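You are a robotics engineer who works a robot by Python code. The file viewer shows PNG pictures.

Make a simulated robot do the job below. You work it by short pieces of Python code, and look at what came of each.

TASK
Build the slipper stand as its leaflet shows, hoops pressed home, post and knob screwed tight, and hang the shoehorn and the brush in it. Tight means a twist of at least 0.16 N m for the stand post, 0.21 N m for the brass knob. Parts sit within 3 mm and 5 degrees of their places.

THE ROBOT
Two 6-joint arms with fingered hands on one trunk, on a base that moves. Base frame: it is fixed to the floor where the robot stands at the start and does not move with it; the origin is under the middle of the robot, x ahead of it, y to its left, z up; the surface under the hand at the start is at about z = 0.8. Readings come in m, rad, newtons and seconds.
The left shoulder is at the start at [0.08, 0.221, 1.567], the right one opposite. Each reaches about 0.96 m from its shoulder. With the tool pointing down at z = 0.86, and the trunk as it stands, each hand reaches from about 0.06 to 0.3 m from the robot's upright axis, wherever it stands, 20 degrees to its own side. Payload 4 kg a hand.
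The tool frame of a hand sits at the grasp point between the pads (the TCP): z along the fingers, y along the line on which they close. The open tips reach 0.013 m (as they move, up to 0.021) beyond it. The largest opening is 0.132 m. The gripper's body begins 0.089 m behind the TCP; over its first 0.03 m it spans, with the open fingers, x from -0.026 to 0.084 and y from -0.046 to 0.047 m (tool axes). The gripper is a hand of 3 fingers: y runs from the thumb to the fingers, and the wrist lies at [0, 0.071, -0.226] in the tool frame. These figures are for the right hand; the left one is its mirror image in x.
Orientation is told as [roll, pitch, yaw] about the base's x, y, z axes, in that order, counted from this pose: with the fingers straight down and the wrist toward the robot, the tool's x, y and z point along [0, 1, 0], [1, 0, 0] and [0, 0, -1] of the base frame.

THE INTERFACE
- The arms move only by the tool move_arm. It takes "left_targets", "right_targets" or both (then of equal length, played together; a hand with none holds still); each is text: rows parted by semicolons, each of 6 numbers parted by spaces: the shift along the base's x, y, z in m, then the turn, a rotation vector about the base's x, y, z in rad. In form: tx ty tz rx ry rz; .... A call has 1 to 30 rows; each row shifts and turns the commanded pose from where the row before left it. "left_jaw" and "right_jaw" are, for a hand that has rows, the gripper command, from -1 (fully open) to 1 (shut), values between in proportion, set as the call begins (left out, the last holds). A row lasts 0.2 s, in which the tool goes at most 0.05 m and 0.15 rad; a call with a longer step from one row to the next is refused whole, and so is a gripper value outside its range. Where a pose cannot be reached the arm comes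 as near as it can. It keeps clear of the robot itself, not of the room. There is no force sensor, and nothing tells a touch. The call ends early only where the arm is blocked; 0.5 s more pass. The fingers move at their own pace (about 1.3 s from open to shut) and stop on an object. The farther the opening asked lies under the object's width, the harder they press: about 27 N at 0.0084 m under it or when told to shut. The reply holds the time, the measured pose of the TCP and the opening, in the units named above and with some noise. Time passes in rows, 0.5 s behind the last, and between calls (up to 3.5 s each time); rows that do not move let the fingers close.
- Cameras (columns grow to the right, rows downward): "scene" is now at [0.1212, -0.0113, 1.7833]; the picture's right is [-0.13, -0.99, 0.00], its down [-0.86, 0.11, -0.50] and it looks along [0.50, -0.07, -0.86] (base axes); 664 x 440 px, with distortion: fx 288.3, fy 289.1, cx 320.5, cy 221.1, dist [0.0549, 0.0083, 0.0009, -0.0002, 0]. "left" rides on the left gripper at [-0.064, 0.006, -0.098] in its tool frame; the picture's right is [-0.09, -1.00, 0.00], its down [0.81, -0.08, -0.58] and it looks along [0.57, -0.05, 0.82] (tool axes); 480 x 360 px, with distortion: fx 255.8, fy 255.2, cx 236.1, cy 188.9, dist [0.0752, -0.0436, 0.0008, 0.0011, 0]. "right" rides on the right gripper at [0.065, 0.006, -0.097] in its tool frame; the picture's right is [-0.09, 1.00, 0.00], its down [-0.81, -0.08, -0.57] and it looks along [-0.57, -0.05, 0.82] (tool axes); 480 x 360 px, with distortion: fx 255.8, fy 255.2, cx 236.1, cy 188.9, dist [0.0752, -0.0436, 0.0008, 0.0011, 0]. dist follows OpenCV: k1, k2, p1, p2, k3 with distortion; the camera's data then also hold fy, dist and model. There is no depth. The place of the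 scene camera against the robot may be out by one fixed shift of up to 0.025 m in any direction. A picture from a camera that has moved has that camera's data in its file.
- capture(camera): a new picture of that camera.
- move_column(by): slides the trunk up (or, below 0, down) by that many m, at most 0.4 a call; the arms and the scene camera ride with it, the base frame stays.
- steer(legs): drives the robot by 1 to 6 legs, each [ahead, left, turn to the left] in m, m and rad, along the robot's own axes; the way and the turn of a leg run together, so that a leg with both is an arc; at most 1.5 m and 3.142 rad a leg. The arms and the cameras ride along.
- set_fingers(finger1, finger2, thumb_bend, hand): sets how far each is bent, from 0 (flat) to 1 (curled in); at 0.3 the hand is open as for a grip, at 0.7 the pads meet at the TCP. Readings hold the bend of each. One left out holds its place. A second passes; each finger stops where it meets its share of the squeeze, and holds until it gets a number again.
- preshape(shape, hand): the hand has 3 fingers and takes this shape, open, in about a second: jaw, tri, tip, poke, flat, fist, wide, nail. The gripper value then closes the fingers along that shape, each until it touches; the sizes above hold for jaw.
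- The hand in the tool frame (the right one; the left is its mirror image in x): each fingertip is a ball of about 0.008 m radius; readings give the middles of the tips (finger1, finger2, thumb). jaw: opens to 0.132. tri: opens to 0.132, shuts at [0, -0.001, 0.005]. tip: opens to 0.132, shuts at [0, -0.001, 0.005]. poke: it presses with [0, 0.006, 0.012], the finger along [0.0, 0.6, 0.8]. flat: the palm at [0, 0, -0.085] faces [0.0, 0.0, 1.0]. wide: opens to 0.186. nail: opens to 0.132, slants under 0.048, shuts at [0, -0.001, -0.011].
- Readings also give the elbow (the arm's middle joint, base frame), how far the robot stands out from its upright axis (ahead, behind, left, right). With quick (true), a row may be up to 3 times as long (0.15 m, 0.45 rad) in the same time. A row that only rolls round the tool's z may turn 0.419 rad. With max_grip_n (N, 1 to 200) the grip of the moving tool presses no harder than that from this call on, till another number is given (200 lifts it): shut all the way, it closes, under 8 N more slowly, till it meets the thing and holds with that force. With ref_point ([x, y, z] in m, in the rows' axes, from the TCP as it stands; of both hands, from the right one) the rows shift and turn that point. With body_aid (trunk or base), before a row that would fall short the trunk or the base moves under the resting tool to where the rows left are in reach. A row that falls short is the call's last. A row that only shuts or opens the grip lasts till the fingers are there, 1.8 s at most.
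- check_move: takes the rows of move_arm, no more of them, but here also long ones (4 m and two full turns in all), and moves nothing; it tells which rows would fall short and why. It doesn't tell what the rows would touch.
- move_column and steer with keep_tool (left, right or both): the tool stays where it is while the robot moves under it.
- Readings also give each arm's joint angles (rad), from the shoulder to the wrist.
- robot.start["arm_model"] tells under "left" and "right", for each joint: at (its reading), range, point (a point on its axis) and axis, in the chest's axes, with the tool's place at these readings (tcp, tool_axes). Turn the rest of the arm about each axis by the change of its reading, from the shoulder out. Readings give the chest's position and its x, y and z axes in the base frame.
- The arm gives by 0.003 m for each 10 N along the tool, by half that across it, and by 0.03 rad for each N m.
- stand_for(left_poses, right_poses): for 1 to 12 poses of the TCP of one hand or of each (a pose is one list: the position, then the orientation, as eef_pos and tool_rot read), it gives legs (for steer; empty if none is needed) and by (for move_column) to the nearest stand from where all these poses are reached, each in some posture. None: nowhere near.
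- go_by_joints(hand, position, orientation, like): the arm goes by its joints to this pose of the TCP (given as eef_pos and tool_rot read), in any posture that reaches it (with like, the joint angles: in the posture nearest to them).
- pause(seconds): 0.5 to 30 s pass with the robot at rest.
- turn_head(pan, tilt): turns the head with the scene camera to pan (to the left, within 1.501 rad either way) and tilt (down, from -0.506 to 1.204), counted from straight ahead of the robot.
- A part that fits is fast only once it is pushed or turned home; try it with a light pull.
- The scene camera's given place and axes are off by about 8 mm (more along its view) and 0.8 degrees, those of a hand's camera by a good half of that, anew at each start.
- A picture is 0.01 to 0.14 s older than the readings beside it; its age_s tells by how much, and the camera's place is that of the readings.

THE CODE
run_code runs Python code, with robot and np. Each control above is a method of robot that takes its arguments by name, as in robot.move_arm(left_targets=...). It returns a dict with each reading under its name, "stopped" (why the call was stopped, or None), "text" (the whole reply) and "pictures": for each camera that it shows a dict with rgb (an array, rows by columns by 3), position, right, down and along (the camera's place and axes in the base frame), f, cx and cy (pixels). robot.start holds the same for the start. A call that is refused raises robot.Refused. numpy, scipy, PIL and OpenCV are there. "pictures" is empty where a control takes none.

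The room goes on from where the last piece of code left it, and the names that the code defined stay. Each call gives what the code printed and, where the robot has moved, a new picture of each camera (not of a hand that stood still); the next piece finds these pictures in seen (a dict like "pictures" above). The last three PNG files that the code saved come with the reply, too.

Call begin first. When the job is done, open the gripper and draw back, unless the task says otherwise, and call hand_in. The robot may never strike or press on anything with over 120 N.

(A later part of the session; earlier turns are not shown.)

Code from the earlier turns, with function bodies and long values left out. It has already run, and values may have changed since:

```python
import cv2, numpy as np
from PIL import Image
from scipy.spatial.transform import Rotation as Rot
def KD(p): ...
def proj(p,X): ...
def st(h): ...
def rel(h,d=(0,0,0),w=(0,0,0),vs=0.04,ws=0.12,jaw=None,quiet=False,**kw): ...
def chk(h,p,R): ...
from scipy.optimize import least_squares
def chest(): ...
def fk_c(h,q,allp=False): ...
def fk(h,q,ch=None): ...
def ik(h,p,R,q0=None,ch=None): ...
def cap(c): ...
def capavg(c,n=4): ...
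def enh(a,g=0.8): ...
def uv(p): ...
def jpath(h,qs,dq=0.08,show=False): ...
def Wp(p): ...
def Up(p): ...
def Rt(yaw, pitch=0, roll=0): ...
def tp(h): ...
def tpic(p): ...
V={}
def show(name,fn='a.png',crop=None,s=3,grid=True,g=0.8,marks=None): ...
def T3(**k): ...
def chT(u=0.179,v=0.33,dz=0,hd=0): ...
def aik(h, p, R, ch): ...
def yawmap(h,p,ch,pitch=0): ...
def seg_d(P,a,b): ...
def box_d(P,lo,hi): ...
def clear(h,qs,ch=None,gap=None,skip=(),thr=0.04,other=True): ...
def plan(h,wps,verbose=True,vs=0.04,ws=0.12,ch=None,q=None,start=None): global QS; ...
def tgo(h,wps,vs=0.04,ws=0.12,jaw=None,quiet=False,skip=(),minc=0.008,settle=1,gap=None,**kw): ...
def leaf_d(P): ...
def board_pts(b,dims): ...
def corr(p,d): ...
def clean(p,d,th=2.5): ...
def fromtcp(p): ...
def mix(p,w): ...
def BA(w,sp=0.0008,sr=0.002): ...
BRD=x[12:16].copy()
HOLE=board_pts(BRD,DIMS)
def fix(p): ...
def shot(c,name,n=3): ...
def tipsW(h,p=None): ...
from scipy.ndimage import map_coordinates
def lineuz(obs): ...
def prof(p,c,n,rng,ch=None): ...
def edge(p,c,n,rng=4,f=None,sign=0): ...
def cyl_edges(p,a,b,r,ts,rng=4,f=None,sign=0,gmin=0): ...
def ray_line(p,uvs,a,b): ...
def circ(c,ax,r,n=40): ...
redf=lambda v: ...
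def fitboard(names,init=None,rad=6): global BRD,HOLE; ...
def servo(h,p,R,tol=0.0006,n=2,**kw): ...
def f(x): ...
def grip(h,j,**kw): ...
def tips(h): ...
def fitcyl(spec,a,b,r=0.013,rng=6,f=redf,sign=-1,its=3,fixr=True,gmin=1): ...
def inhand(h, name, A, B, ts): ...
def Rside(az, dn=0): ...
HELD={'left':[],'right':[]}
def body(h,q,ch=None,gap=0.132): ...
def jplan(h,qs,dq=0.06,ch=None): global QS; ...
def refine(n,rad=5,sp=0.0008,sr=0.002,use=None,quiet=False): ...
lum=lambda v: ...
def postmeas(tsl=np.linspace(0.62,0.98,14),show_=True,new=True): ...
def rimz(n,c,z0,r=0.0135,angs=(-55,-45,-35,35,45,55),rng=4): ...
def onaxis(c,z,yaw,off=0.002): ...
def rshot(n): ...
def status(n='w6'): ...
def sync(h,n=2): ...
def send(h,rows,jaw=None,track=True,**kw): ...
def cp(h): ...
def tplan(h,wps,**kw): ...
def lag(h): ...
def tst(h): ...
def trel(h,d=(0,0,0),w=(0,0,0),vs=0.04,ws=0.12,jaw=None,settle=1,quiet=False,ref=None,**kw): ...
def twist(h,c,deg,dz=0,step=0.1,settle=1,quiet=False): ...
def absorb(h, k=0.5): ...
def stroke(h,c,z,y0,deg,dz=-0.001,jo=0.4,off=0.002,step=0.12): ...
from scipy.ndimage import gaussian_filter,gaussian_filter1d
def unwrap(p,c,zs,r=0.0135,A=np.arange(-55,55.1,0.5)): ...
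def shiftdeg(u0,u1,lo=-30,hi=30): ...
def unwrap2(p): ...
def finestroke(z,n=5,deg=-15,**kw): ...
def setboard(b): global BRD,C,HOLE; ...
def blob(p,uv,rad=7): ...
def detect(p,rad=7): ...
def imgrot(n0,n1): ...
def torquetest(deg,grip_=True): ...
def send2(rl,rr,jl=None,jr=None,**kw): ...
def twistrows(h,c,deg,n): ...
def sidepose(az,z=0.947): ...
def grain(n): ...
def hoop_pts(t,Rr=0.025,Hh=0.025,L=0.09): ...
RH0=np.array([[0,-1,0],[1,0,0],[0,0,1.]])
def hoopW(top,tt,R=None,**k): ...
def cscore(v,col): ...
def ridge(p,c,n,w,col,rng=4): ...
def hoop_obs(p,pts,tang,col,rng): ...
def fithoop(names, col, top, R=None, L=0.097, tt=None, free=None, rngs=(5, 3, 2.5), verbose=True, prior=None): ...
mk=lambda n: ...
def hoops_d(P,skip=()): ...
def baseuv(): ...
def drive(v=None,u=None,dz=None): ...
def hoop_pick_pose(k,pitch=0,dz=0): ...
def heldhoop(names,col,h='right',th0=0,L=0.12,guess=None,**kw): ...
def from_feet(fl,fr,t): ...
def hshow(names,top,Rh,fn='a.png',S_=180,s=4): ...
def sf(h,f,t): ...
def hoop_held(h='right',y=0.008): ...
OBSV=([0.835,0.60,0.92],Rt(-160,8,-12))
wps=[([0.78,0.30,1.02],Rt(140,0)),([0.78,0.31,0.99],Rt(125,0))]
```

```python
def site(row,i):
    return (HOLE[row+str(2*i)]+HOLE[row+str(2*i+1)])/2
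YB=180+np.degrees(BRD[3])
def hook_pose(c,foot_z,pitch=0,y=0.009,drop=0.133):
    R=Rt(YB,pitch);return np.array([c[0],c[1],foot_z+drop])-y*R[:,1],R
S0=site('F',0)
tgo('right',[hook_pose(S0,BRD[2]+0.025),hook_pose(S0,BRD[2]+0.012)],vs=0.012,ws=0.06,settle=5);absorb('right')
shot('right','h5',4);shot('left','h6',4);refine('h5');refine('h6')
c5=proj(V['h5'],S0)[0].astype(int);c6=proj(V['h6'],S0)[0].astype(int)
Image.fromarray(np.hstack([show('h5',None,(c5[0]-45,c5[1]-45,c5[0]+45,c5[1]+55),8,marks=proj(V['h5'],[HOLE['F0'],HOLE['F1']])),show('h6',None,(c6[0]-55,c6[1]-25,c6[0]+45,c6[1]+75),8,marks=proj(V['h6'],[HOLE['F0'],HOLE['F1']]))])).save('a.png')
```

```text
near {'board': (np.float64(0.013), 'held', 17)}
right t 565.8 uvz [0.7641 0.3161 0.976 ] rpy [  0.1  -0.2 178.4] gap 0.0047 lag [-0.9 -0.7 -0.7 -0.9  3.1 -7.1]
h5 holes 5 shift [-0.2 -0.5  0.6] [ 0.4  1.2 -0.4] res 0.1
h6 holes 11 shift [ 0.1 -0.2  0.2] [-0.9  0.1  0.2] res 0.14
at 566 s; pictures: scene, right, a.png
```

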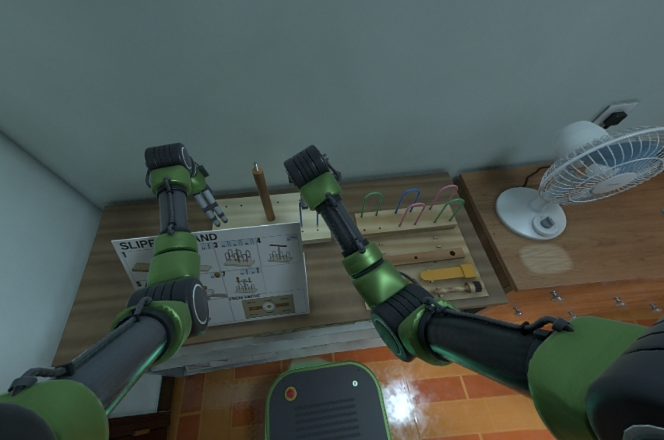

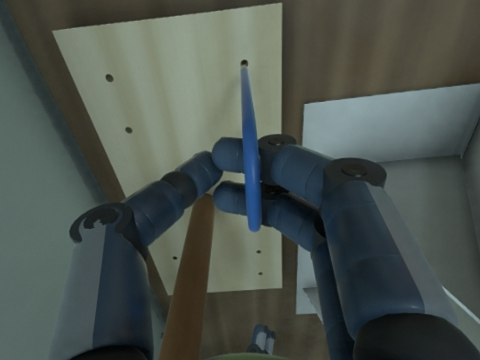

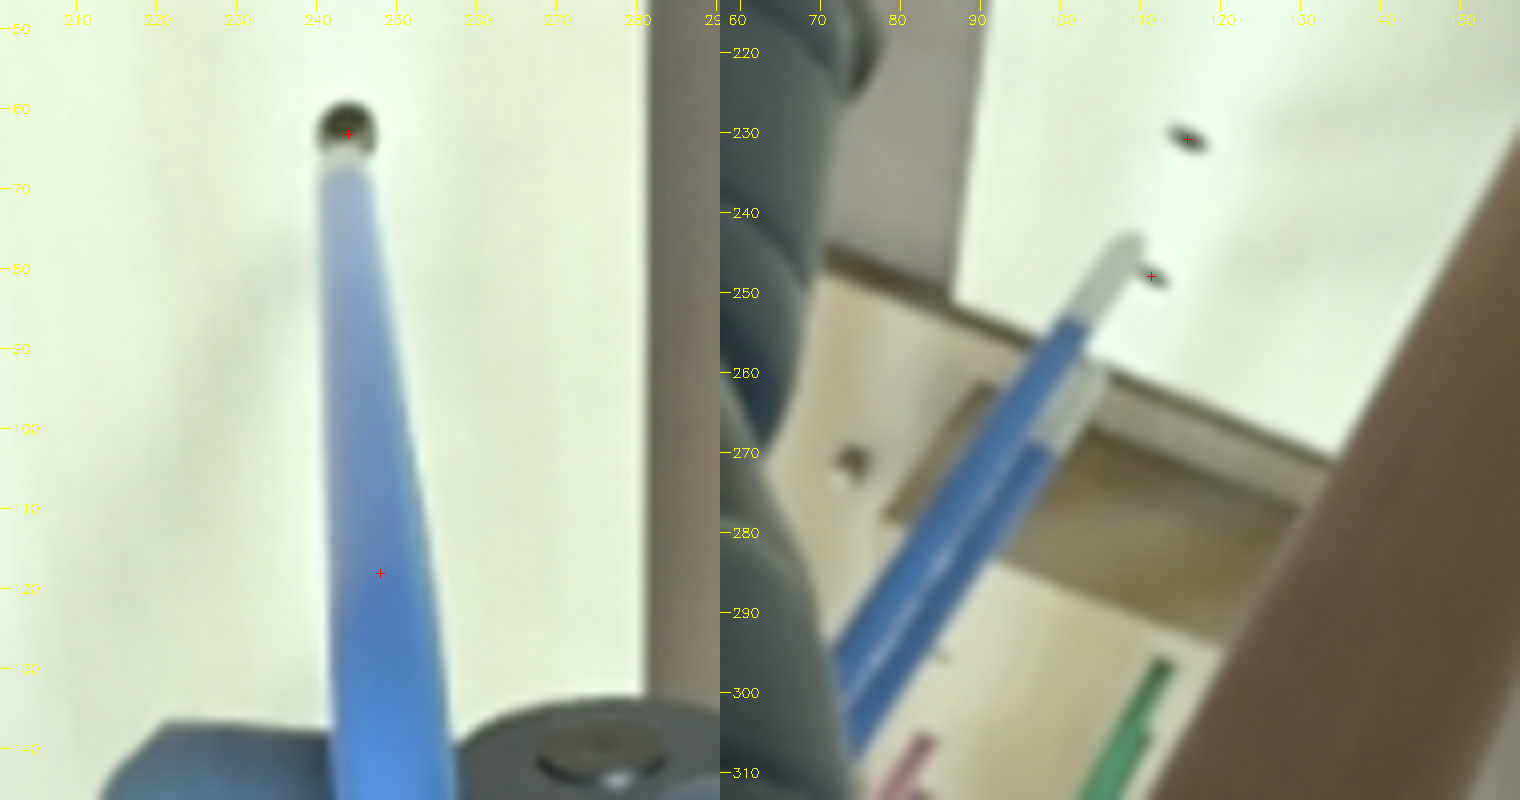

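```python
def trans_pt(p,X,up,col,rng=9,lat=5):
    # X: guess of the leg's centre at the colour/metal line; returns image point of the visible boundary's middle
    c=proj(p,X)[0];d=proj(p,X+0.004*up)[0]-c;d/=np.linalg.norm(d);n=np.array([-d[1],d[0]])
    dep=(X-p['position'])@p['along'];w=0.003*256/dep
    a=np.asarray(p['rgb'],float);S_=np.arange(-rng-4,rng+6.01,0.25);T_=np.arange(-lat-w-3,lat+w+3.01,0.25)
    G=c+S_[:,None,None]*d+T_[None,:,None]*n
    v=np.stack([map_coordinates(a[...,k],[G[...,1],G[...,0]],order=1,mode='nearest') for k in range(3)],-1)
    sc=cscore(v.reshape(-1,3),col).reshape(v.shape[:2])
    # template: coloured strip of half width w beginning at s0, nothing before it
    best=None;k=int(round(w*0.6/0.25))
    from scipy.ndimage import uniform_filter1d as uf
    m=uf(sc,2*k+1,axis=1);a_=uf(m,13,axis=0)
    ko=int(round((w+1.5)/0.25));side=np.minimum(np.roll(a_,ko,1),np.roll(a_,-ko,1))
    score=np.roll(a_,-8,0)-np.roll(a_,8,0)+0.3*np.roll(a_-side,-8,0)
    score=score-0.002*(np.abs(S_)[:,None]+2*np.abs(T_)[None])
    score[(np.abs(S_)>rng)]=-9;score[:,np.abs(T_)>lat]=-9
    i,j=np.unravel_index(score.argmax(),score.shape)
    pr=gaussian_filter1d(sc[i+5:i+13].mean(0),1.5);lo=max(0,j-ko);hi=min(len(pr),j+ko+1);seg=pr[lo:hi]
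    pk=seg.max();jm=lo+seg.argmax();bl=pr[lo:jm+1].min();br=pr[jm:hi].min();base=min(bl,br);half=(pk+base)/2
    tl=tr=None
    x=jm
    while x>lo and pr[x]>half: x-=1
    if pr[x]<=half: tl=np.interp(half,[pr[x],pr[x+1]],[T_[x],T_[x+1]])
    x=jm
    while x<hi-1 and pr[x]>half: x+=1
    if pr[x]<=half: tr=np.interp(half,[pr[x],pr[x-1]],[T_[x],T_[x-1]])
    t0=(tl+tr)/2 if tl is not None and tr is not None and tr-tl<2*w+1.5 else T_[j]
    j=int(round((t0-T_[0])/0.25));al=gaussian_filter1d(m[:,j],2.5,order=1);ii=i-6+al[i-6:i+7].argmax()
    return c+S_[ii]*d+t0*n,score.max()
def bnd(p,X,up):
    e=p['position']-X;e=e-up*(e@up);return X+0.0027*e/np.linalg.norm(e)
GT=0.02
def feet(col,own='h5',obs='h6',X0=None,X1=None,rng=7,lat=4,fn='a.png',S=None):
    t,R=V[own]['tool'];hook=t+R@HOOKP
    for it in range(2):
        up=hook-(X0+X1)/2;up/=np.linalg.norm(up)
        a0,sa=trans_pt(V[own],bnd(V[own],X0,up),up,col,rng,lat);b0,sb=trans_pt(V[obs],bnd(V[obs],X0,up),up,col,rng,lat);b1,sc_=trans_pt(V[obs],bnd(V[obs],X1,up),up,col,rng,lat)
        def f(x):
            P0,P1=x[:3],x[3:];return np.r_[proj(V[own],bnd(V[own],P0,up))[0]-a0,proj(V[obs],bnd(V[obs],P0,up))[0]-b0,proj(V[obs],bnd(V[obs],P1,up))[0]-b1,(np.linalg.norm(P1-P0)-0.05)*3000,(P1-P0)@up*1000]
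        s=least_squares(f,np.r_[X0,X1],x_scale=0.001);X0,X1=s.x[:3],s.x[3:];rng=3;lat=2
    up=hook-(X0+X1)/2;ln=np.linalg.norm(up);up/=ln;T0,T1=X0-GT*up,X1-GT*up
    if S is not None:
        print('feet-holes mm',((T0-S[0])*1000).round(1),((T1-S[1])*1000).round(1),'lean deg',np.degrees(up[:2]).round(1),'len %.4f'%ln,'res',np.abs(s.fun).max().round(2),'sc',np.round([sa,sb,sc_],2))
    if fn:
        c5=proj(V[own],X0)[0].astype(int);c6=proj(V[obs],(X0+X1)/2)[0].astype(int);hs=[] if S is None else list(S)
        Image.fromarray(np.hstack([show(own,None,(c5[0]-30,max(c5[1]-35,0),c5[0]+30,max(c5[1]-35,0)+80),8,marks=np.vstack([a0,proj(V[own],[T0]+hs)])),show(obs,None,(c6[0]-35,min(c6[1]-50,280),c6[0]+45,min(c6[1]-50,280)+80),8,marks=np.vstack([b0,b1,proj(V[obs],[T0,T1]+hs)]))])).save(fn)
    return X0,X1,T0,T1
HOOKP=np.array([0,0.0085,-0.012])
SS=[HOLE['F0'],HOLE['F1']]
X0,X1,T0,T1=feet('blue',X0=SS[0]+[0,0,0.036],X1=SS[1]+[0,0,0.036],S=SS)
```

```text
feet-holes mm [ 1.3  0.5 14.4] [ 3.   0.4 15.1] lean deg [-0.9 -0.7] len 0.1224 res 0.21 sc [0.31 0.79 0.61]
at 566 s; pictures: a.png
```

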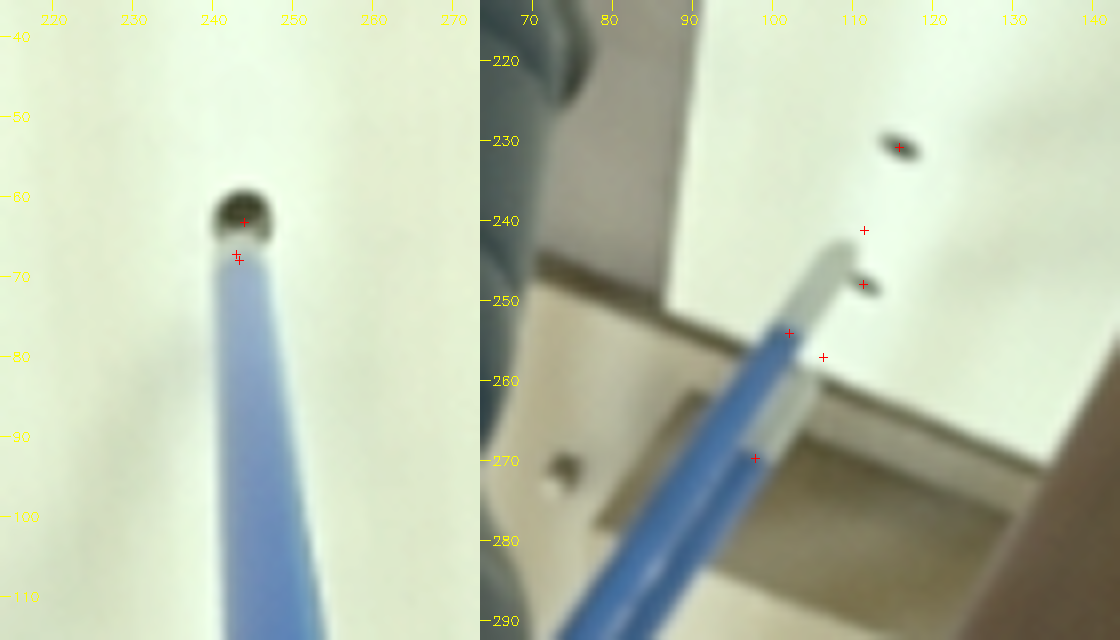

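```python
GT=0.0175
def align(h,col,SS,X0,X1,T0,T1,height,gain=1.0,settle=4,vs=0.005,**kw):
    d=(SS[0]+SS[1]-T0-T1)/2;d[:2]*=gain;d[2]+=height
    a=T1-T0;b=SS[1]-SS[0];th=gain*np.arctan2(a[0]*b[1]-a[1]*b[0],a[:2]@b[:2]);m=(T0+T1)/2
    trel(h,d,(0,0,th),vs=vs,ws=0.02,ref=np.r_[(m-cp(h)[0])[:2],0],settle=settle,quiet=True)
    Rz=Rot.from_rotvec([0,0,th]).as_matrix();f=lambda X:m+d+Rz@(X-m)
    return look(col,SS,f(X0),f(X1),**kw)
def look(col,SS,X0,X1,rng=4,lat=3,fn='a.png'):
    shot('right','h5',4);shot('left','h6',4);refine('h5',quiet=True);refine('h6',quiet=True)
    return feet(col,X0=X0,X1=X1,S=SS,rng=rng,lat=lat,fn=fn)
F_=feet('blue',X0=X0,X1=X1,S=SS)
F_=align('right','blue',SS,*F_,0.004)
```

```text
feet-holes mm [ 1.3  0.4 16.9] [ 2.9  0.3 17.6] lean deg [-0.9 -0.7] len 0.1224 res 0.2 sc [0.31 0.79 0.61]
feet-holes mm [-0.9  0.2  3.5] [-0.6  0.2  4.1] lean deg [-0.7 -0.7] len 0.1234 res 0.4 sc [0.29 0.59 0.58]
at 567 s; pictures: scene, right, a.png
```

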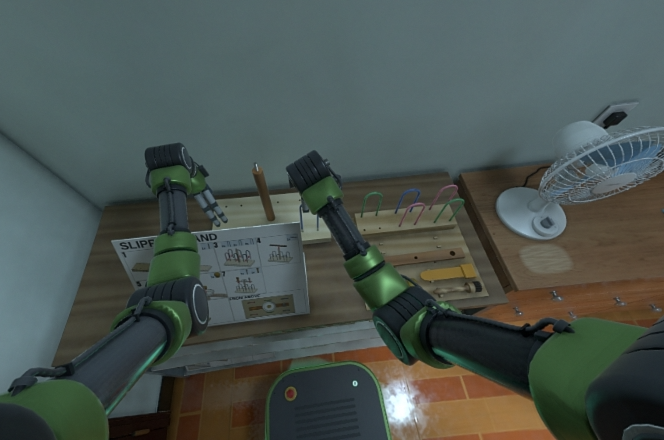

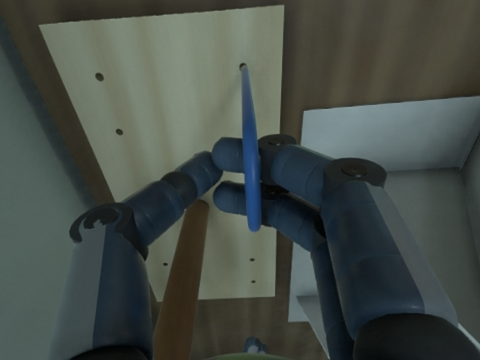

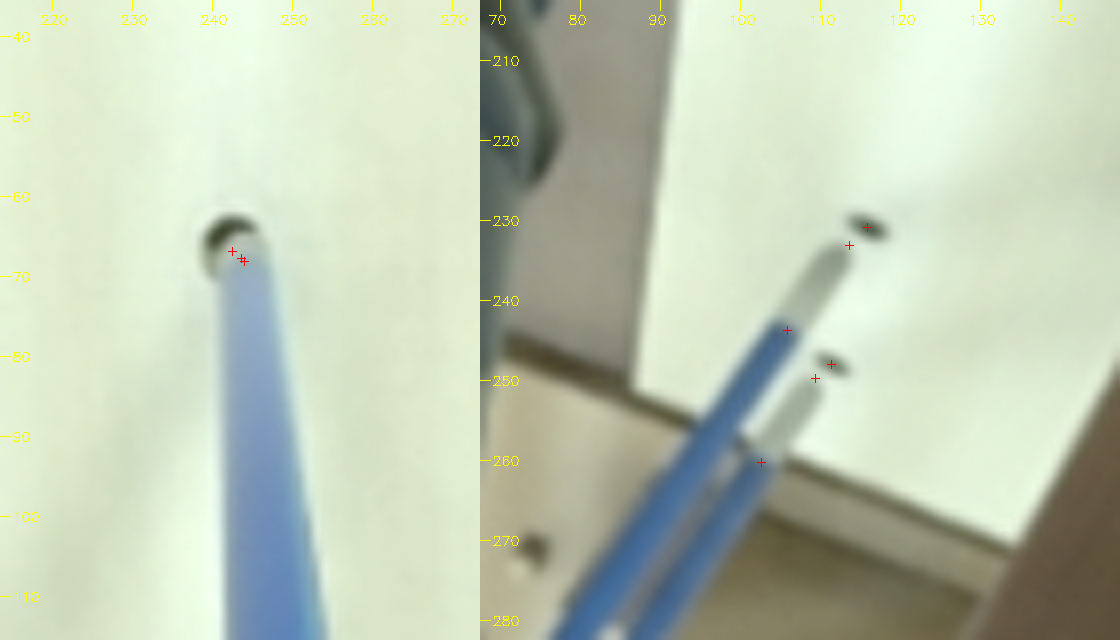

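```python
F_=align('right','blue',SS,*F_,-0.005,vs=0.002,fn='b.png')
trel('right',(0,0,-0.005),vs=0.002,settle=3)
F_=look('blue',SS,F_[0]-[0,0,0.003],F_[1]-[0,0,0.003],rng=5)
```

```text
feet-holes mm [ 0.9  0.4 -6. ] [ 0.5  0.4 -5.3] lean deg [-1.  -0.8] len 0.1222 res 0.15 sc [0.26 0.49 0.51]
right t 570.5 uvz [0.7628 0.3153 0.9481] rpy [   0.    -0.4 -179.4] gap 0.0047 lag [-0.7 -0.6 -1.6  0.4  5.  -3.1]
feet-holes mm [  0.8  -0.  -11.1] [  0.6  -0.  -10.5] lean deg [-1.2 -0.7] len 0.1224 res 0.17 sc [0.26 0.44 0.49]
at 571 s; pictures: scene, right, b.png, a.png
```

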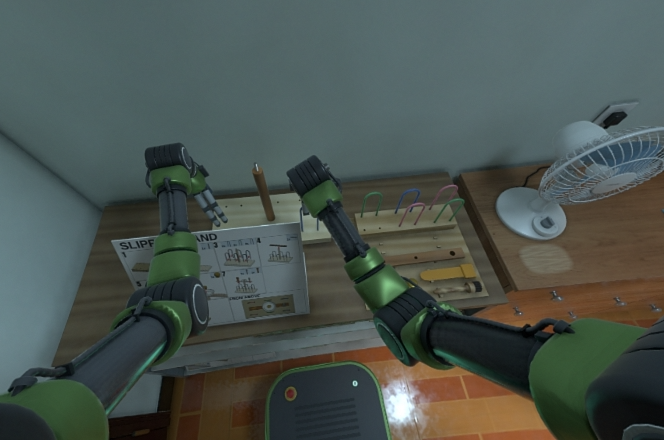

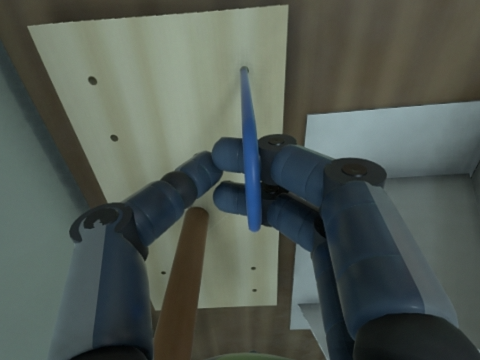

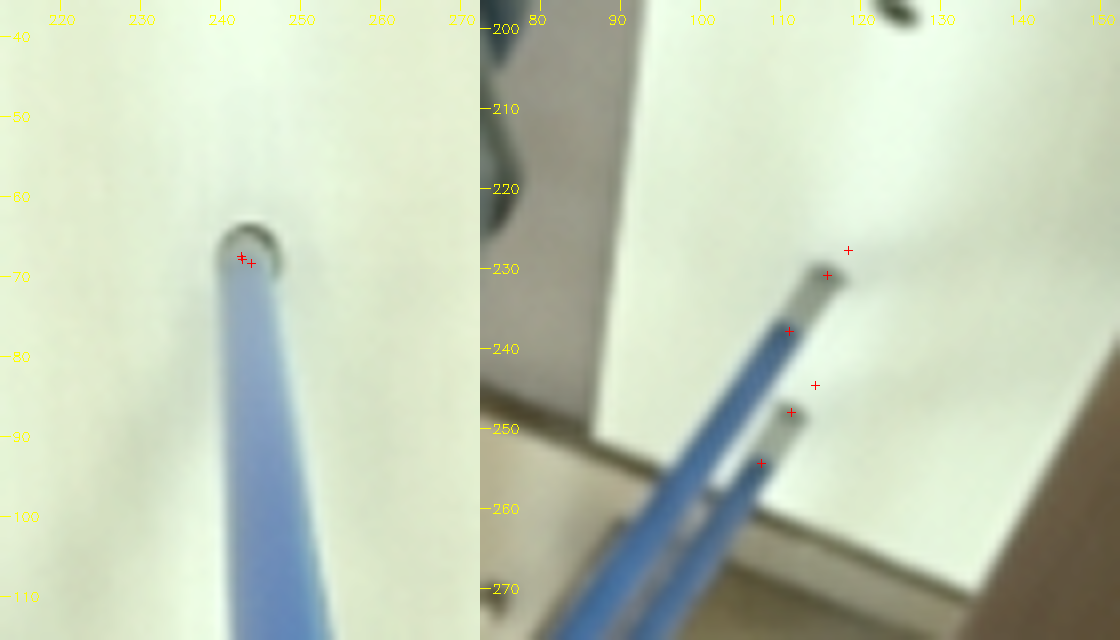

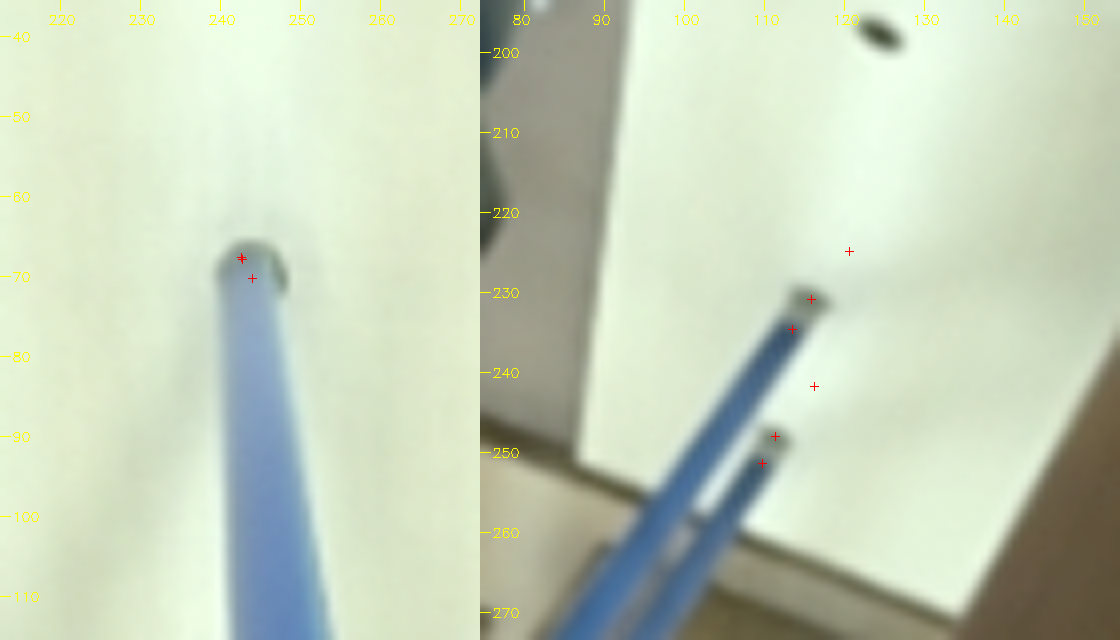

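```python
for i in range(2):
    trel('right',(0.0005,0,-0.005),vs=0.002,settle=3)
    F_=look('blue',SS,F_[0]-[0,0,0.002],F_[1]-[0,0,0.002],rng=3,fn='ab'[i]+'.png')
```

```text
right t 571.8 uvz [0.7639 0.3145 0.9433] rpy [   0.    -0.4 -179.4] gap 0.0047 lag [-0.1 -1.3 -1.4  0.4  5.  -3.1]
feet-holes mm [  0.6  -0.  -15.9] [  0.4  -0.  -15.1] lean deg [-0.6 -1. ] len 0.1225 res 0.17 sc [0.27 0.42 0.49]
right t 573.1 uvz [0.763  0.3146 0.939 ] rpy [   0.    -0.4 -179.4] gap 0.0038 lag [-1.5 -1.3 -0.6  0.4  5.  -3.1]
feet-holes mm [  0.6   0.2 -16.5] [  0.5   0.2 -16. ] lean deg [-0.8 -0.9] len 0.1181 res 0.38 sc [0.26 0.41 0.46]
at 573 s; pictures: scene, right, a.png, b.png
```

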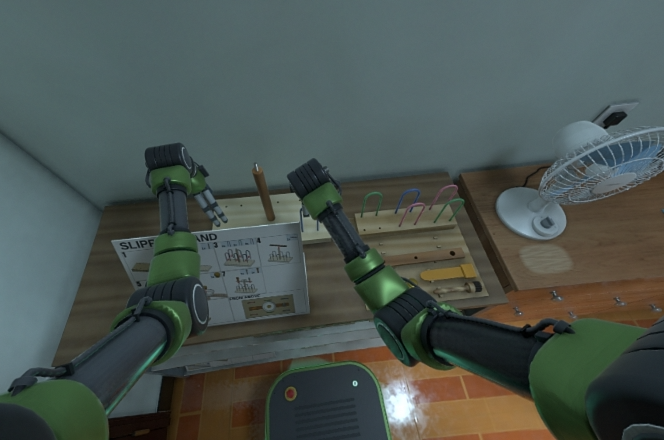

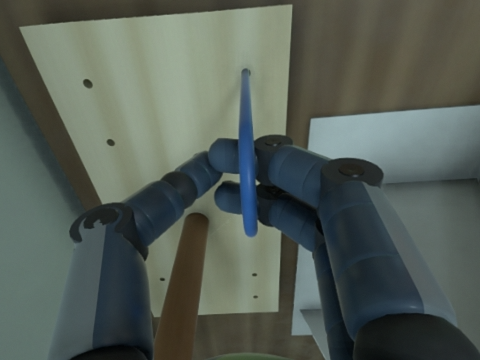

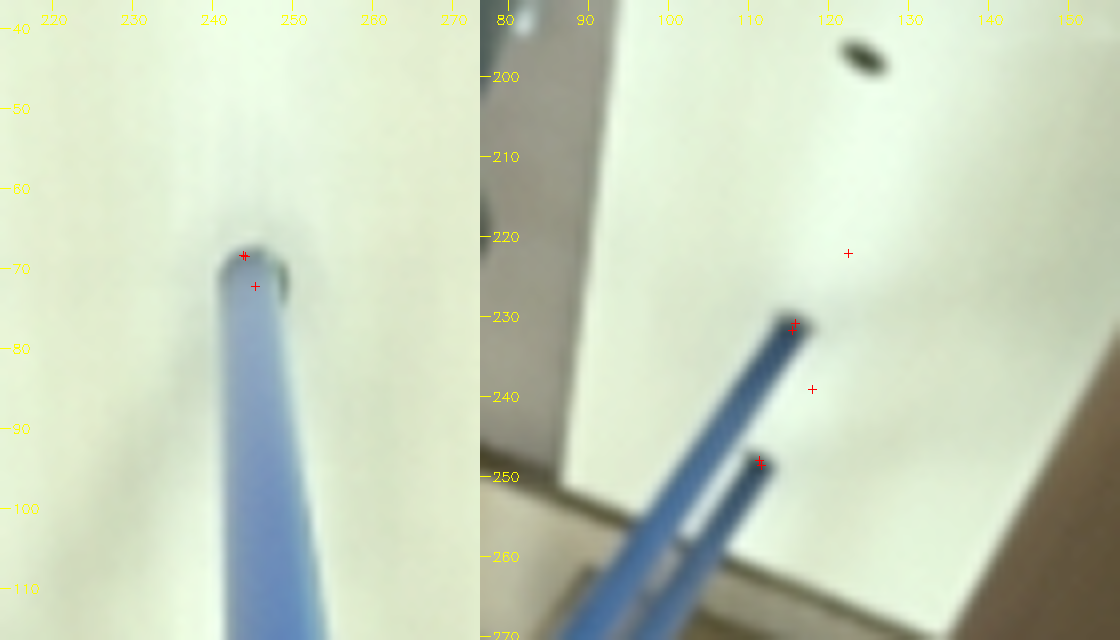

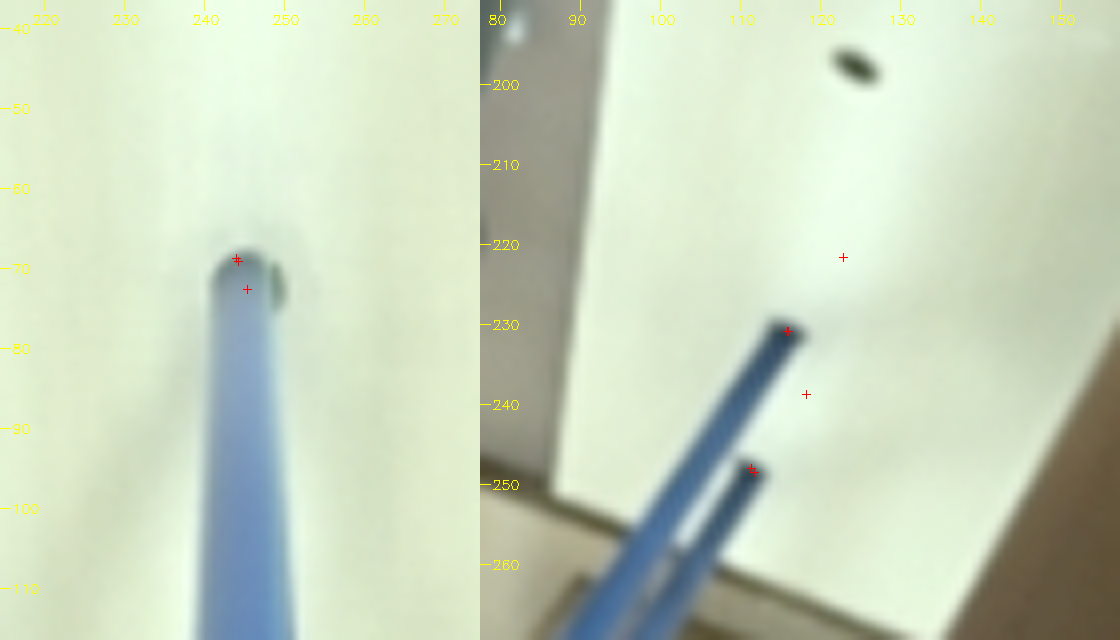

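```python
trel('right',(0,0,-0.003),vs=0.002,settle=1)
sf('right',0.72,0.62);sf('right',0.62,0.6)
HELD['right']=[]
trel('right',(-0.006,0,0.06),vs=0.012,settle=1,jaw=0.55)
def viewhoop(c,col,name,z=None,yaw=150,verbose=True,top0=0.971):
    R=Rt(yaw,0);p=np.array([c[0],c[1],0.99 if z is None else z])+0.03*R[:,0]
    return p,R
VP=(np.array([0.80,0.27,1.02]),Rt(165,0))
tgo('right',[VP],settle=3,jaw=-0.3);absorb('right');shot('right','m0',4);refine('m0')
def hoopheight(names,col,S,z0=0.971):
    c=(S[0]+S[1])/2;R=Rot.from_euler('z',BRD[3]).as_matrix()@RH0
    # feet fixed in the holes: unknown height and lean
    tt_=np.r_[np.linspace(-1.9,-1.05,8),np.linspace(-0.95,0.95,21),np.linspace(1.05,1.9,8)]
    def model(x,t):
        Rr=Rot.from_rotvec(R[:,0]*x[1]+R[:,1]*x[2]).as_matrix()@R
        return hoopW(c+R[:,1]*x[3]+Rr[:,2]*(z0+x[0]-c[2]),t,Rr,L=0.115)
    x=np.zeros(4)
    for rng in(6,4,3):
        P_=model(x,tt_);T=model(x,tt_+1e-3)-P_;T/=np.linalg.norm(T,axis=1)[:,None];O={n:hoop_obs(V[n],P_,T,col,rng) for n in names}
        def f(x):
            P_=model(x,tt_);r=[x/np.array([0.01,0.05,0.005,0.0007])*0.3]
            for n in names:
                if O[n]: r.append(((proj(V[n],P_[[o[0] for o in O[n]]])-np.array([o[1] for o in O[n]]))*np.array([o[2] for o in O[n]])).sum(1))
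            return np.concatenate(r)
        s=least_squares(f,x,x_scale=[0.001,0.01,0.01,0.001],loss='soft_l1',f_scale=0.4);x=s.x
    sd=np.sqrt(np.diag(np.linalg.inv(s.jac.T@s.jac)))*0.2
    print(col,'top above board mm %.1f +-%.1f'%((z0+x[0]-c[2])*1000,sd[0]*1000),'lean deg',np.degrees(x[1:3]).round(1),'top',model(x,[0])[0],'res',np.median(abs(s.fun[4:])).round(2),{n:len(o) for n,o in O.items()})
    return model(x,tt_),model(x,[0])[0]
M_,top=hoopheight(['m0'],'blue',SS);show('m0','a.png',marks=proj(V['m0'],M_))
```

```text
right t 573.9 uvz [0.7633 0.316  0.9369] rpy [   0.    -0.4 -179.4] gap 0.0037 lag [-1.1  0.2  0.3  0.4  5.  -3.1]
  tips [[0.0111, 0.0044, 0.0022], [-0.0121, 0.0024, 0.0009], [0.0, -0.0214, 0.0044]] [0.72, 0.73, 0.62] 0.0131
  tips [[0.0119, 0.02, 0.0052], [-0.0119, 0.0203, 0.0046], [-0.0008, -0.0266, 0.004]] [0.63, 0.63, 0.6] 0.032
right t 580.1 uvz [0.7573 0.3153 0.9952] rpy [   0.1   -0.2 -179. ] gap 0.0291 lag [-1.2 -0.6 -1.4 -0.5  2.   3. ]
right t 581.4 uvz [0.8005 0.2681 1.019 ] rpy [ -0.2  -0.1 165.3] gap 0.0874 lag [ 0.5 -1.8 -1.   3.1  0.2  5.5]
m0 holes 9 shift [-0.7  0.   0.2] [-0.2  2.2  0.1] res 0.1
blue top above board mm 133.5 +-0.8 lean deg [ 1.8 -0.1] top [0.7608 0.3168 0.965 ] res 0.22 {'m0': 30}
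at 581 s; pictures: scene, right, a.png
```

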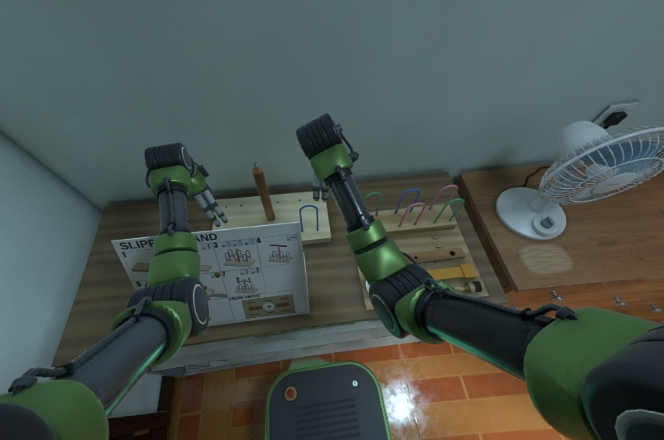

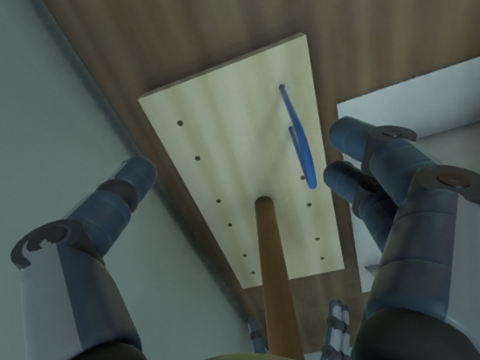

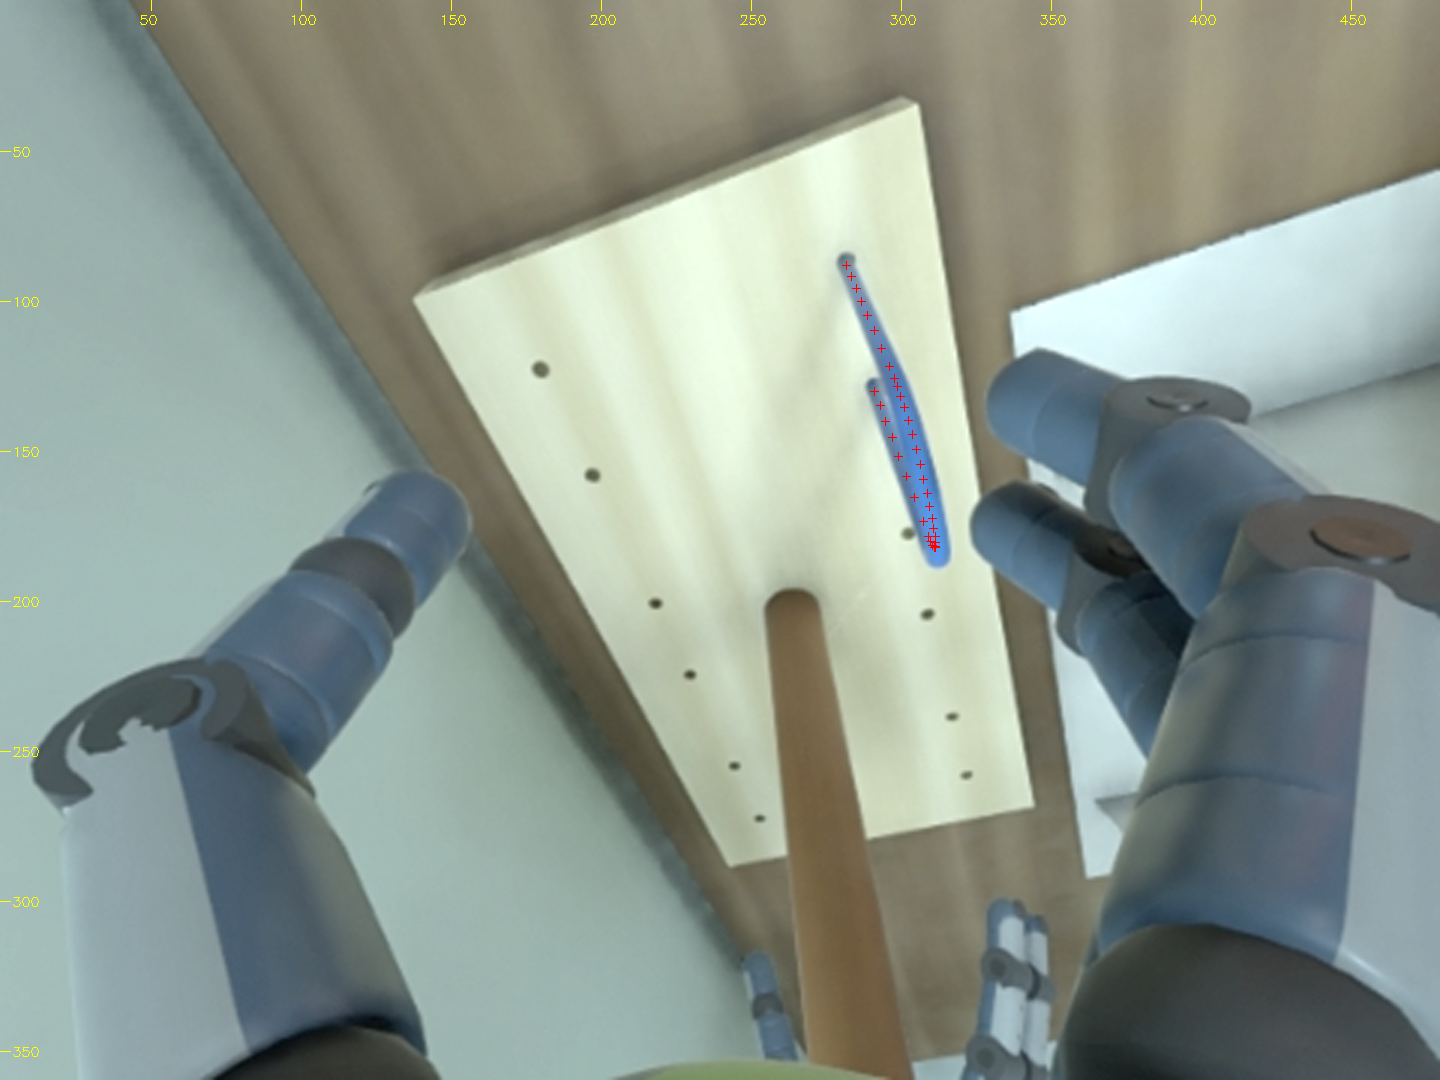

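```python
def hoopheight(names,col,S,z0=0.969,verbose=True):
    c=(S[0]+S[1])/2;R=Rot.from_euler('z',BRD[3]).as_matrix()@RH0
    tt_=np.r_[np.linspace(-1.9,-1.05,8),np.linspace(-0.95,0.95,21),np.linspace(1.05,1.9,8)];ta=np.linspace(-1,1,81)
    def model(x,t):
        Rr=Rot.from_rotvec(R[:,0]*x[1]+R[:,1]*x[2]).as_matrix()@R
        return hoopW(c+R[:,1]*x[3]+Rr[:,2]*(z0+x[0]-c[2]),t,Rr,L=0.115)
    x=np.zeros(4)
    for rng in(6,4,3):
        P_=model(x,tt_);T=model(x,tt_+1e-3)-P_;T/=np.linalg.norm(T,axis=1)[:,None];O={n:hoop_obs(V[n],P_,T,col,rng) for n in names};EX={}
        for n in names:
            p=V[n];A=model(x,ta);q=proj(p,A);e=proj(p,A[40]+[0,0,0.002])[0]-q[40];e/=np.linalg.norm(e);j=(q@e).argmax();w=0.003*256/((A[j]-p['position'])@p['along'])
            r_=edge(p,q[j]+w*e,e,rng+1,lambda v:cscore(v,col)*100,-1)
            if r_ is not None: EX[n]=(e,(r_[0]-w*e)@e)
        def f(x):
            P_=model(x,tt_);r=[x/np.array([0.01,0.05,0.002,0.0007])*0.3]
            for n in names:
                if O[n]: r.append(((proj(V[n],P_[[o[0] for o in O[n]]])-np.array([o[1] for o in O[n]]))*np.array([o[2] for o in O[n]])).sum(1))
                if n in EX: r.append([(proj(V[n],model(x,ta))@EX[n][0]).max()-EX[n][1]]*4)
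            return np.concatenate(r)
        s=least_squares(f,x,x_scale=[0.001,0.01,0.01,0.001],loss='soft_l1',f_scale=0.4);x=s.x
    sd=np.sqrt(np.diag(np.linalg.inv(s.jac.T@s.jac)))*0.2
    if verbose: print(col,'top above board mm %.1f +-%.1f'%((z0+x[0]-c[2])*1000,sd[0]*1000),'lean deg',np.degrees(x[1:3]).round(1),'top',model(x,[0])[0],'res',np.median(abs(s.fun[4:])).round(2),{n:len(o) for n,o in O.items()},list(EX))
    return model(x,tt_),model(x,[0])[0]
M_,top=hoopheight(['m0'],'blue',SS)
VP=(np.array([0.83,0.26,1.0]),Rt(170,15))
tgo('right',[VP],settle=3,jaw=-0.6);shot('right','m1',4);refine('m1')
M_,top=hoopheight(['m1'],'blue',SS);M_,top=hoopheight(['m0','m1'],'blue',SS);show('m1','a.png',marks=proj(V['m1'],M_))
```

```text
blue top above board mm 136.6 +-0.2 lean deg [ 2. -0.] top [0.7612 0.3169 0.9681] res 0.21 {'m0': 30} ['m0']
right t 583.2 uvz [0.8304 0.2608 0.9983] rpy [  2.6 -14.7 169.6] gap 0.1074 lag [ 0.5  0.8 -1.7  0.2 -1.8 -1.9]
m1 holes 10 shift [ 0.1 -0.5  0.7] [-0.1  1.4 -0.2] res 0.43
blue top above board mm 138.0 +-0.2 lean deg [1.9 0. ] top [0.7612 0.3169 0.9695] res 0.08 {'m1': 37} ['m1']
blue top above board mm 138.1 +-0.1 lean deg [ 2.  -0.2] top [0.7613 0.3164 0.9696] res 0.21 {'m0': 29, 'm1': 37} ['m0', 'm1']
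at 583 s; pictures: scene, right, a.png
```

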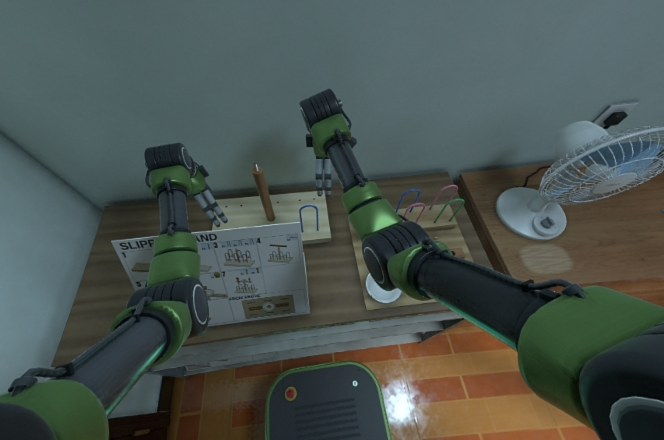

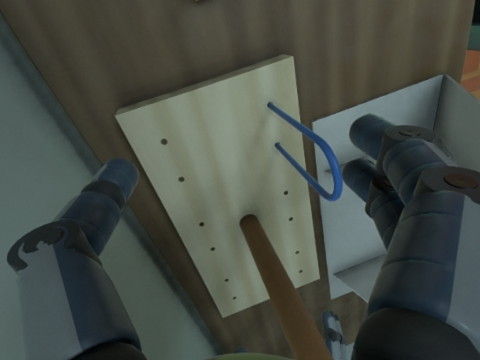

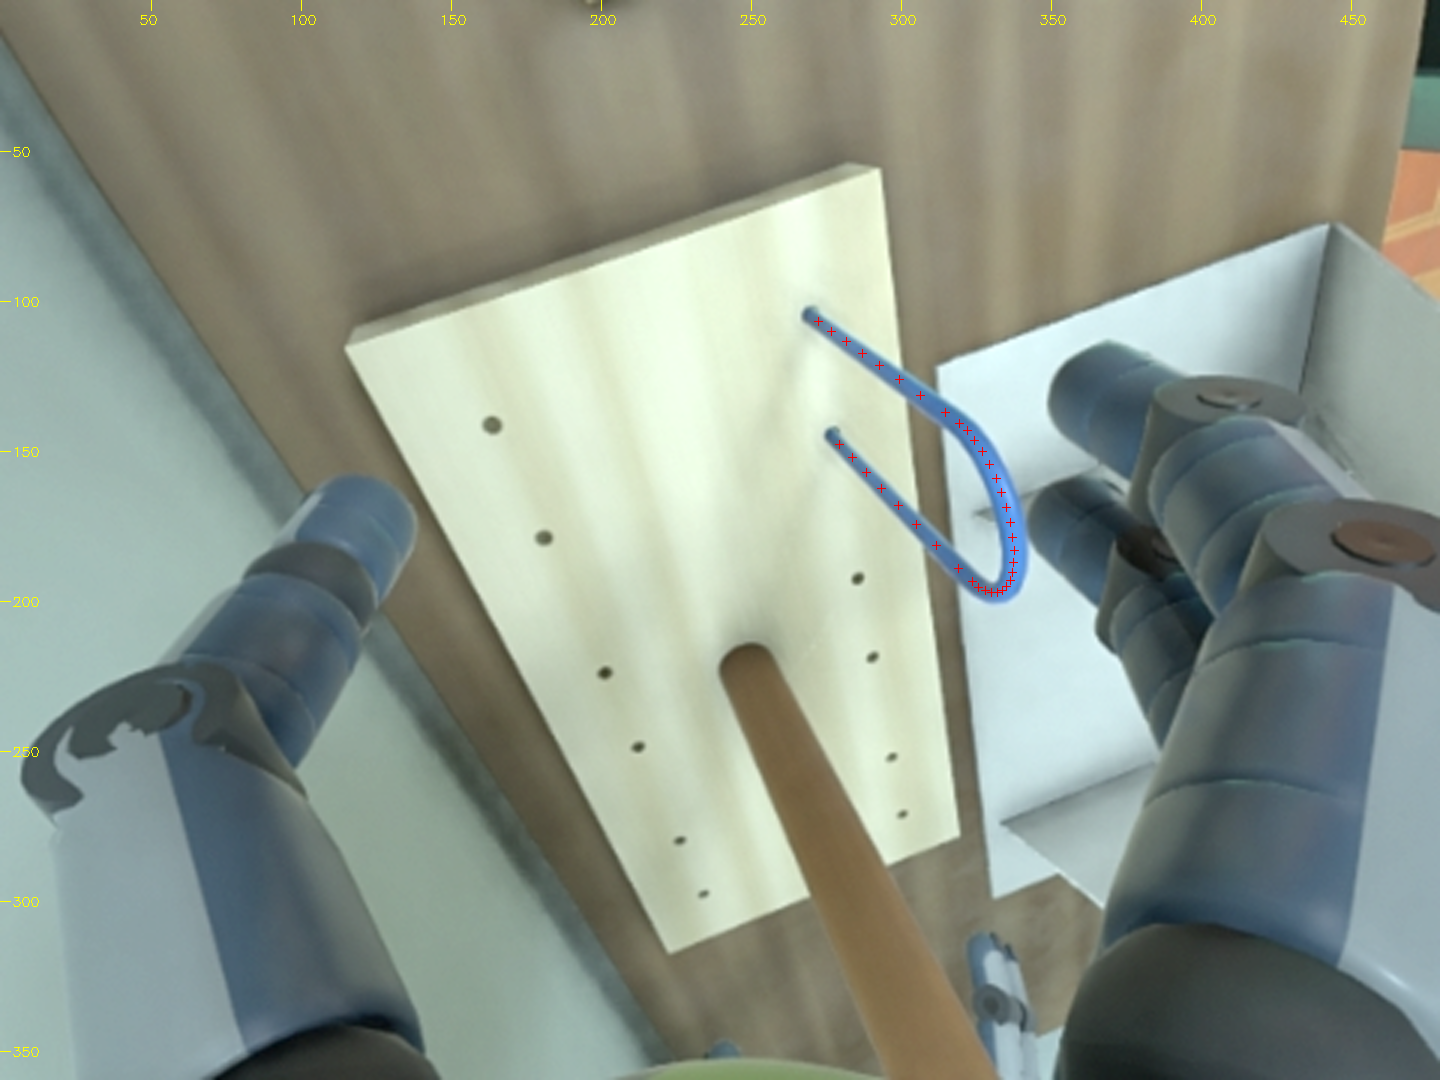

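```python
shot('scene','s',2);show('s','a.png',None,2)
shot('right','m1',4);refine('m1');show('m1','b.png',None,2)
shot('left','l1',4);show('l1','c.png',None,2)
print(SS, BRD, YB)
for k in HOLE: print(k,HOLE[k])
```

```text
m1 holes 10 shift [ 0.2 -0.5  0.7] [-0.1  1.5 -0.2] res 0.42
[array([0.7556, 0.292 , 0.8316]), array([0.7566, 0.342 , 0.8316])] [ 0.8206  0.4407  0.8316 -0.0202] 178.84172363621664
F0 [0.7556 0.292  0.8316]
F1 [0.7566 0.342  0.8316]
F2 [0.7581 0.417  0.8316]
F3 [0.7591 0.467  0.8316]
F4 [0.7606 0.542  0.8316]
F5 [0.7616 0.592  0.8316]
B0 [0.8795 0.2895 0.8316]
B1 [0.8805 0.3395 0.8316]
B2 [0.8821 0.4145 0.8316]
B3 [0.8831 0.4645 0.8316]
B4 [0.8846 0.5395 0.8316]
B5 [0.8856 0.5895 0.8316]
C [0.8206 0.4407 0.8316]
at 583 s; pictures: a.png, b.png, c.png
```

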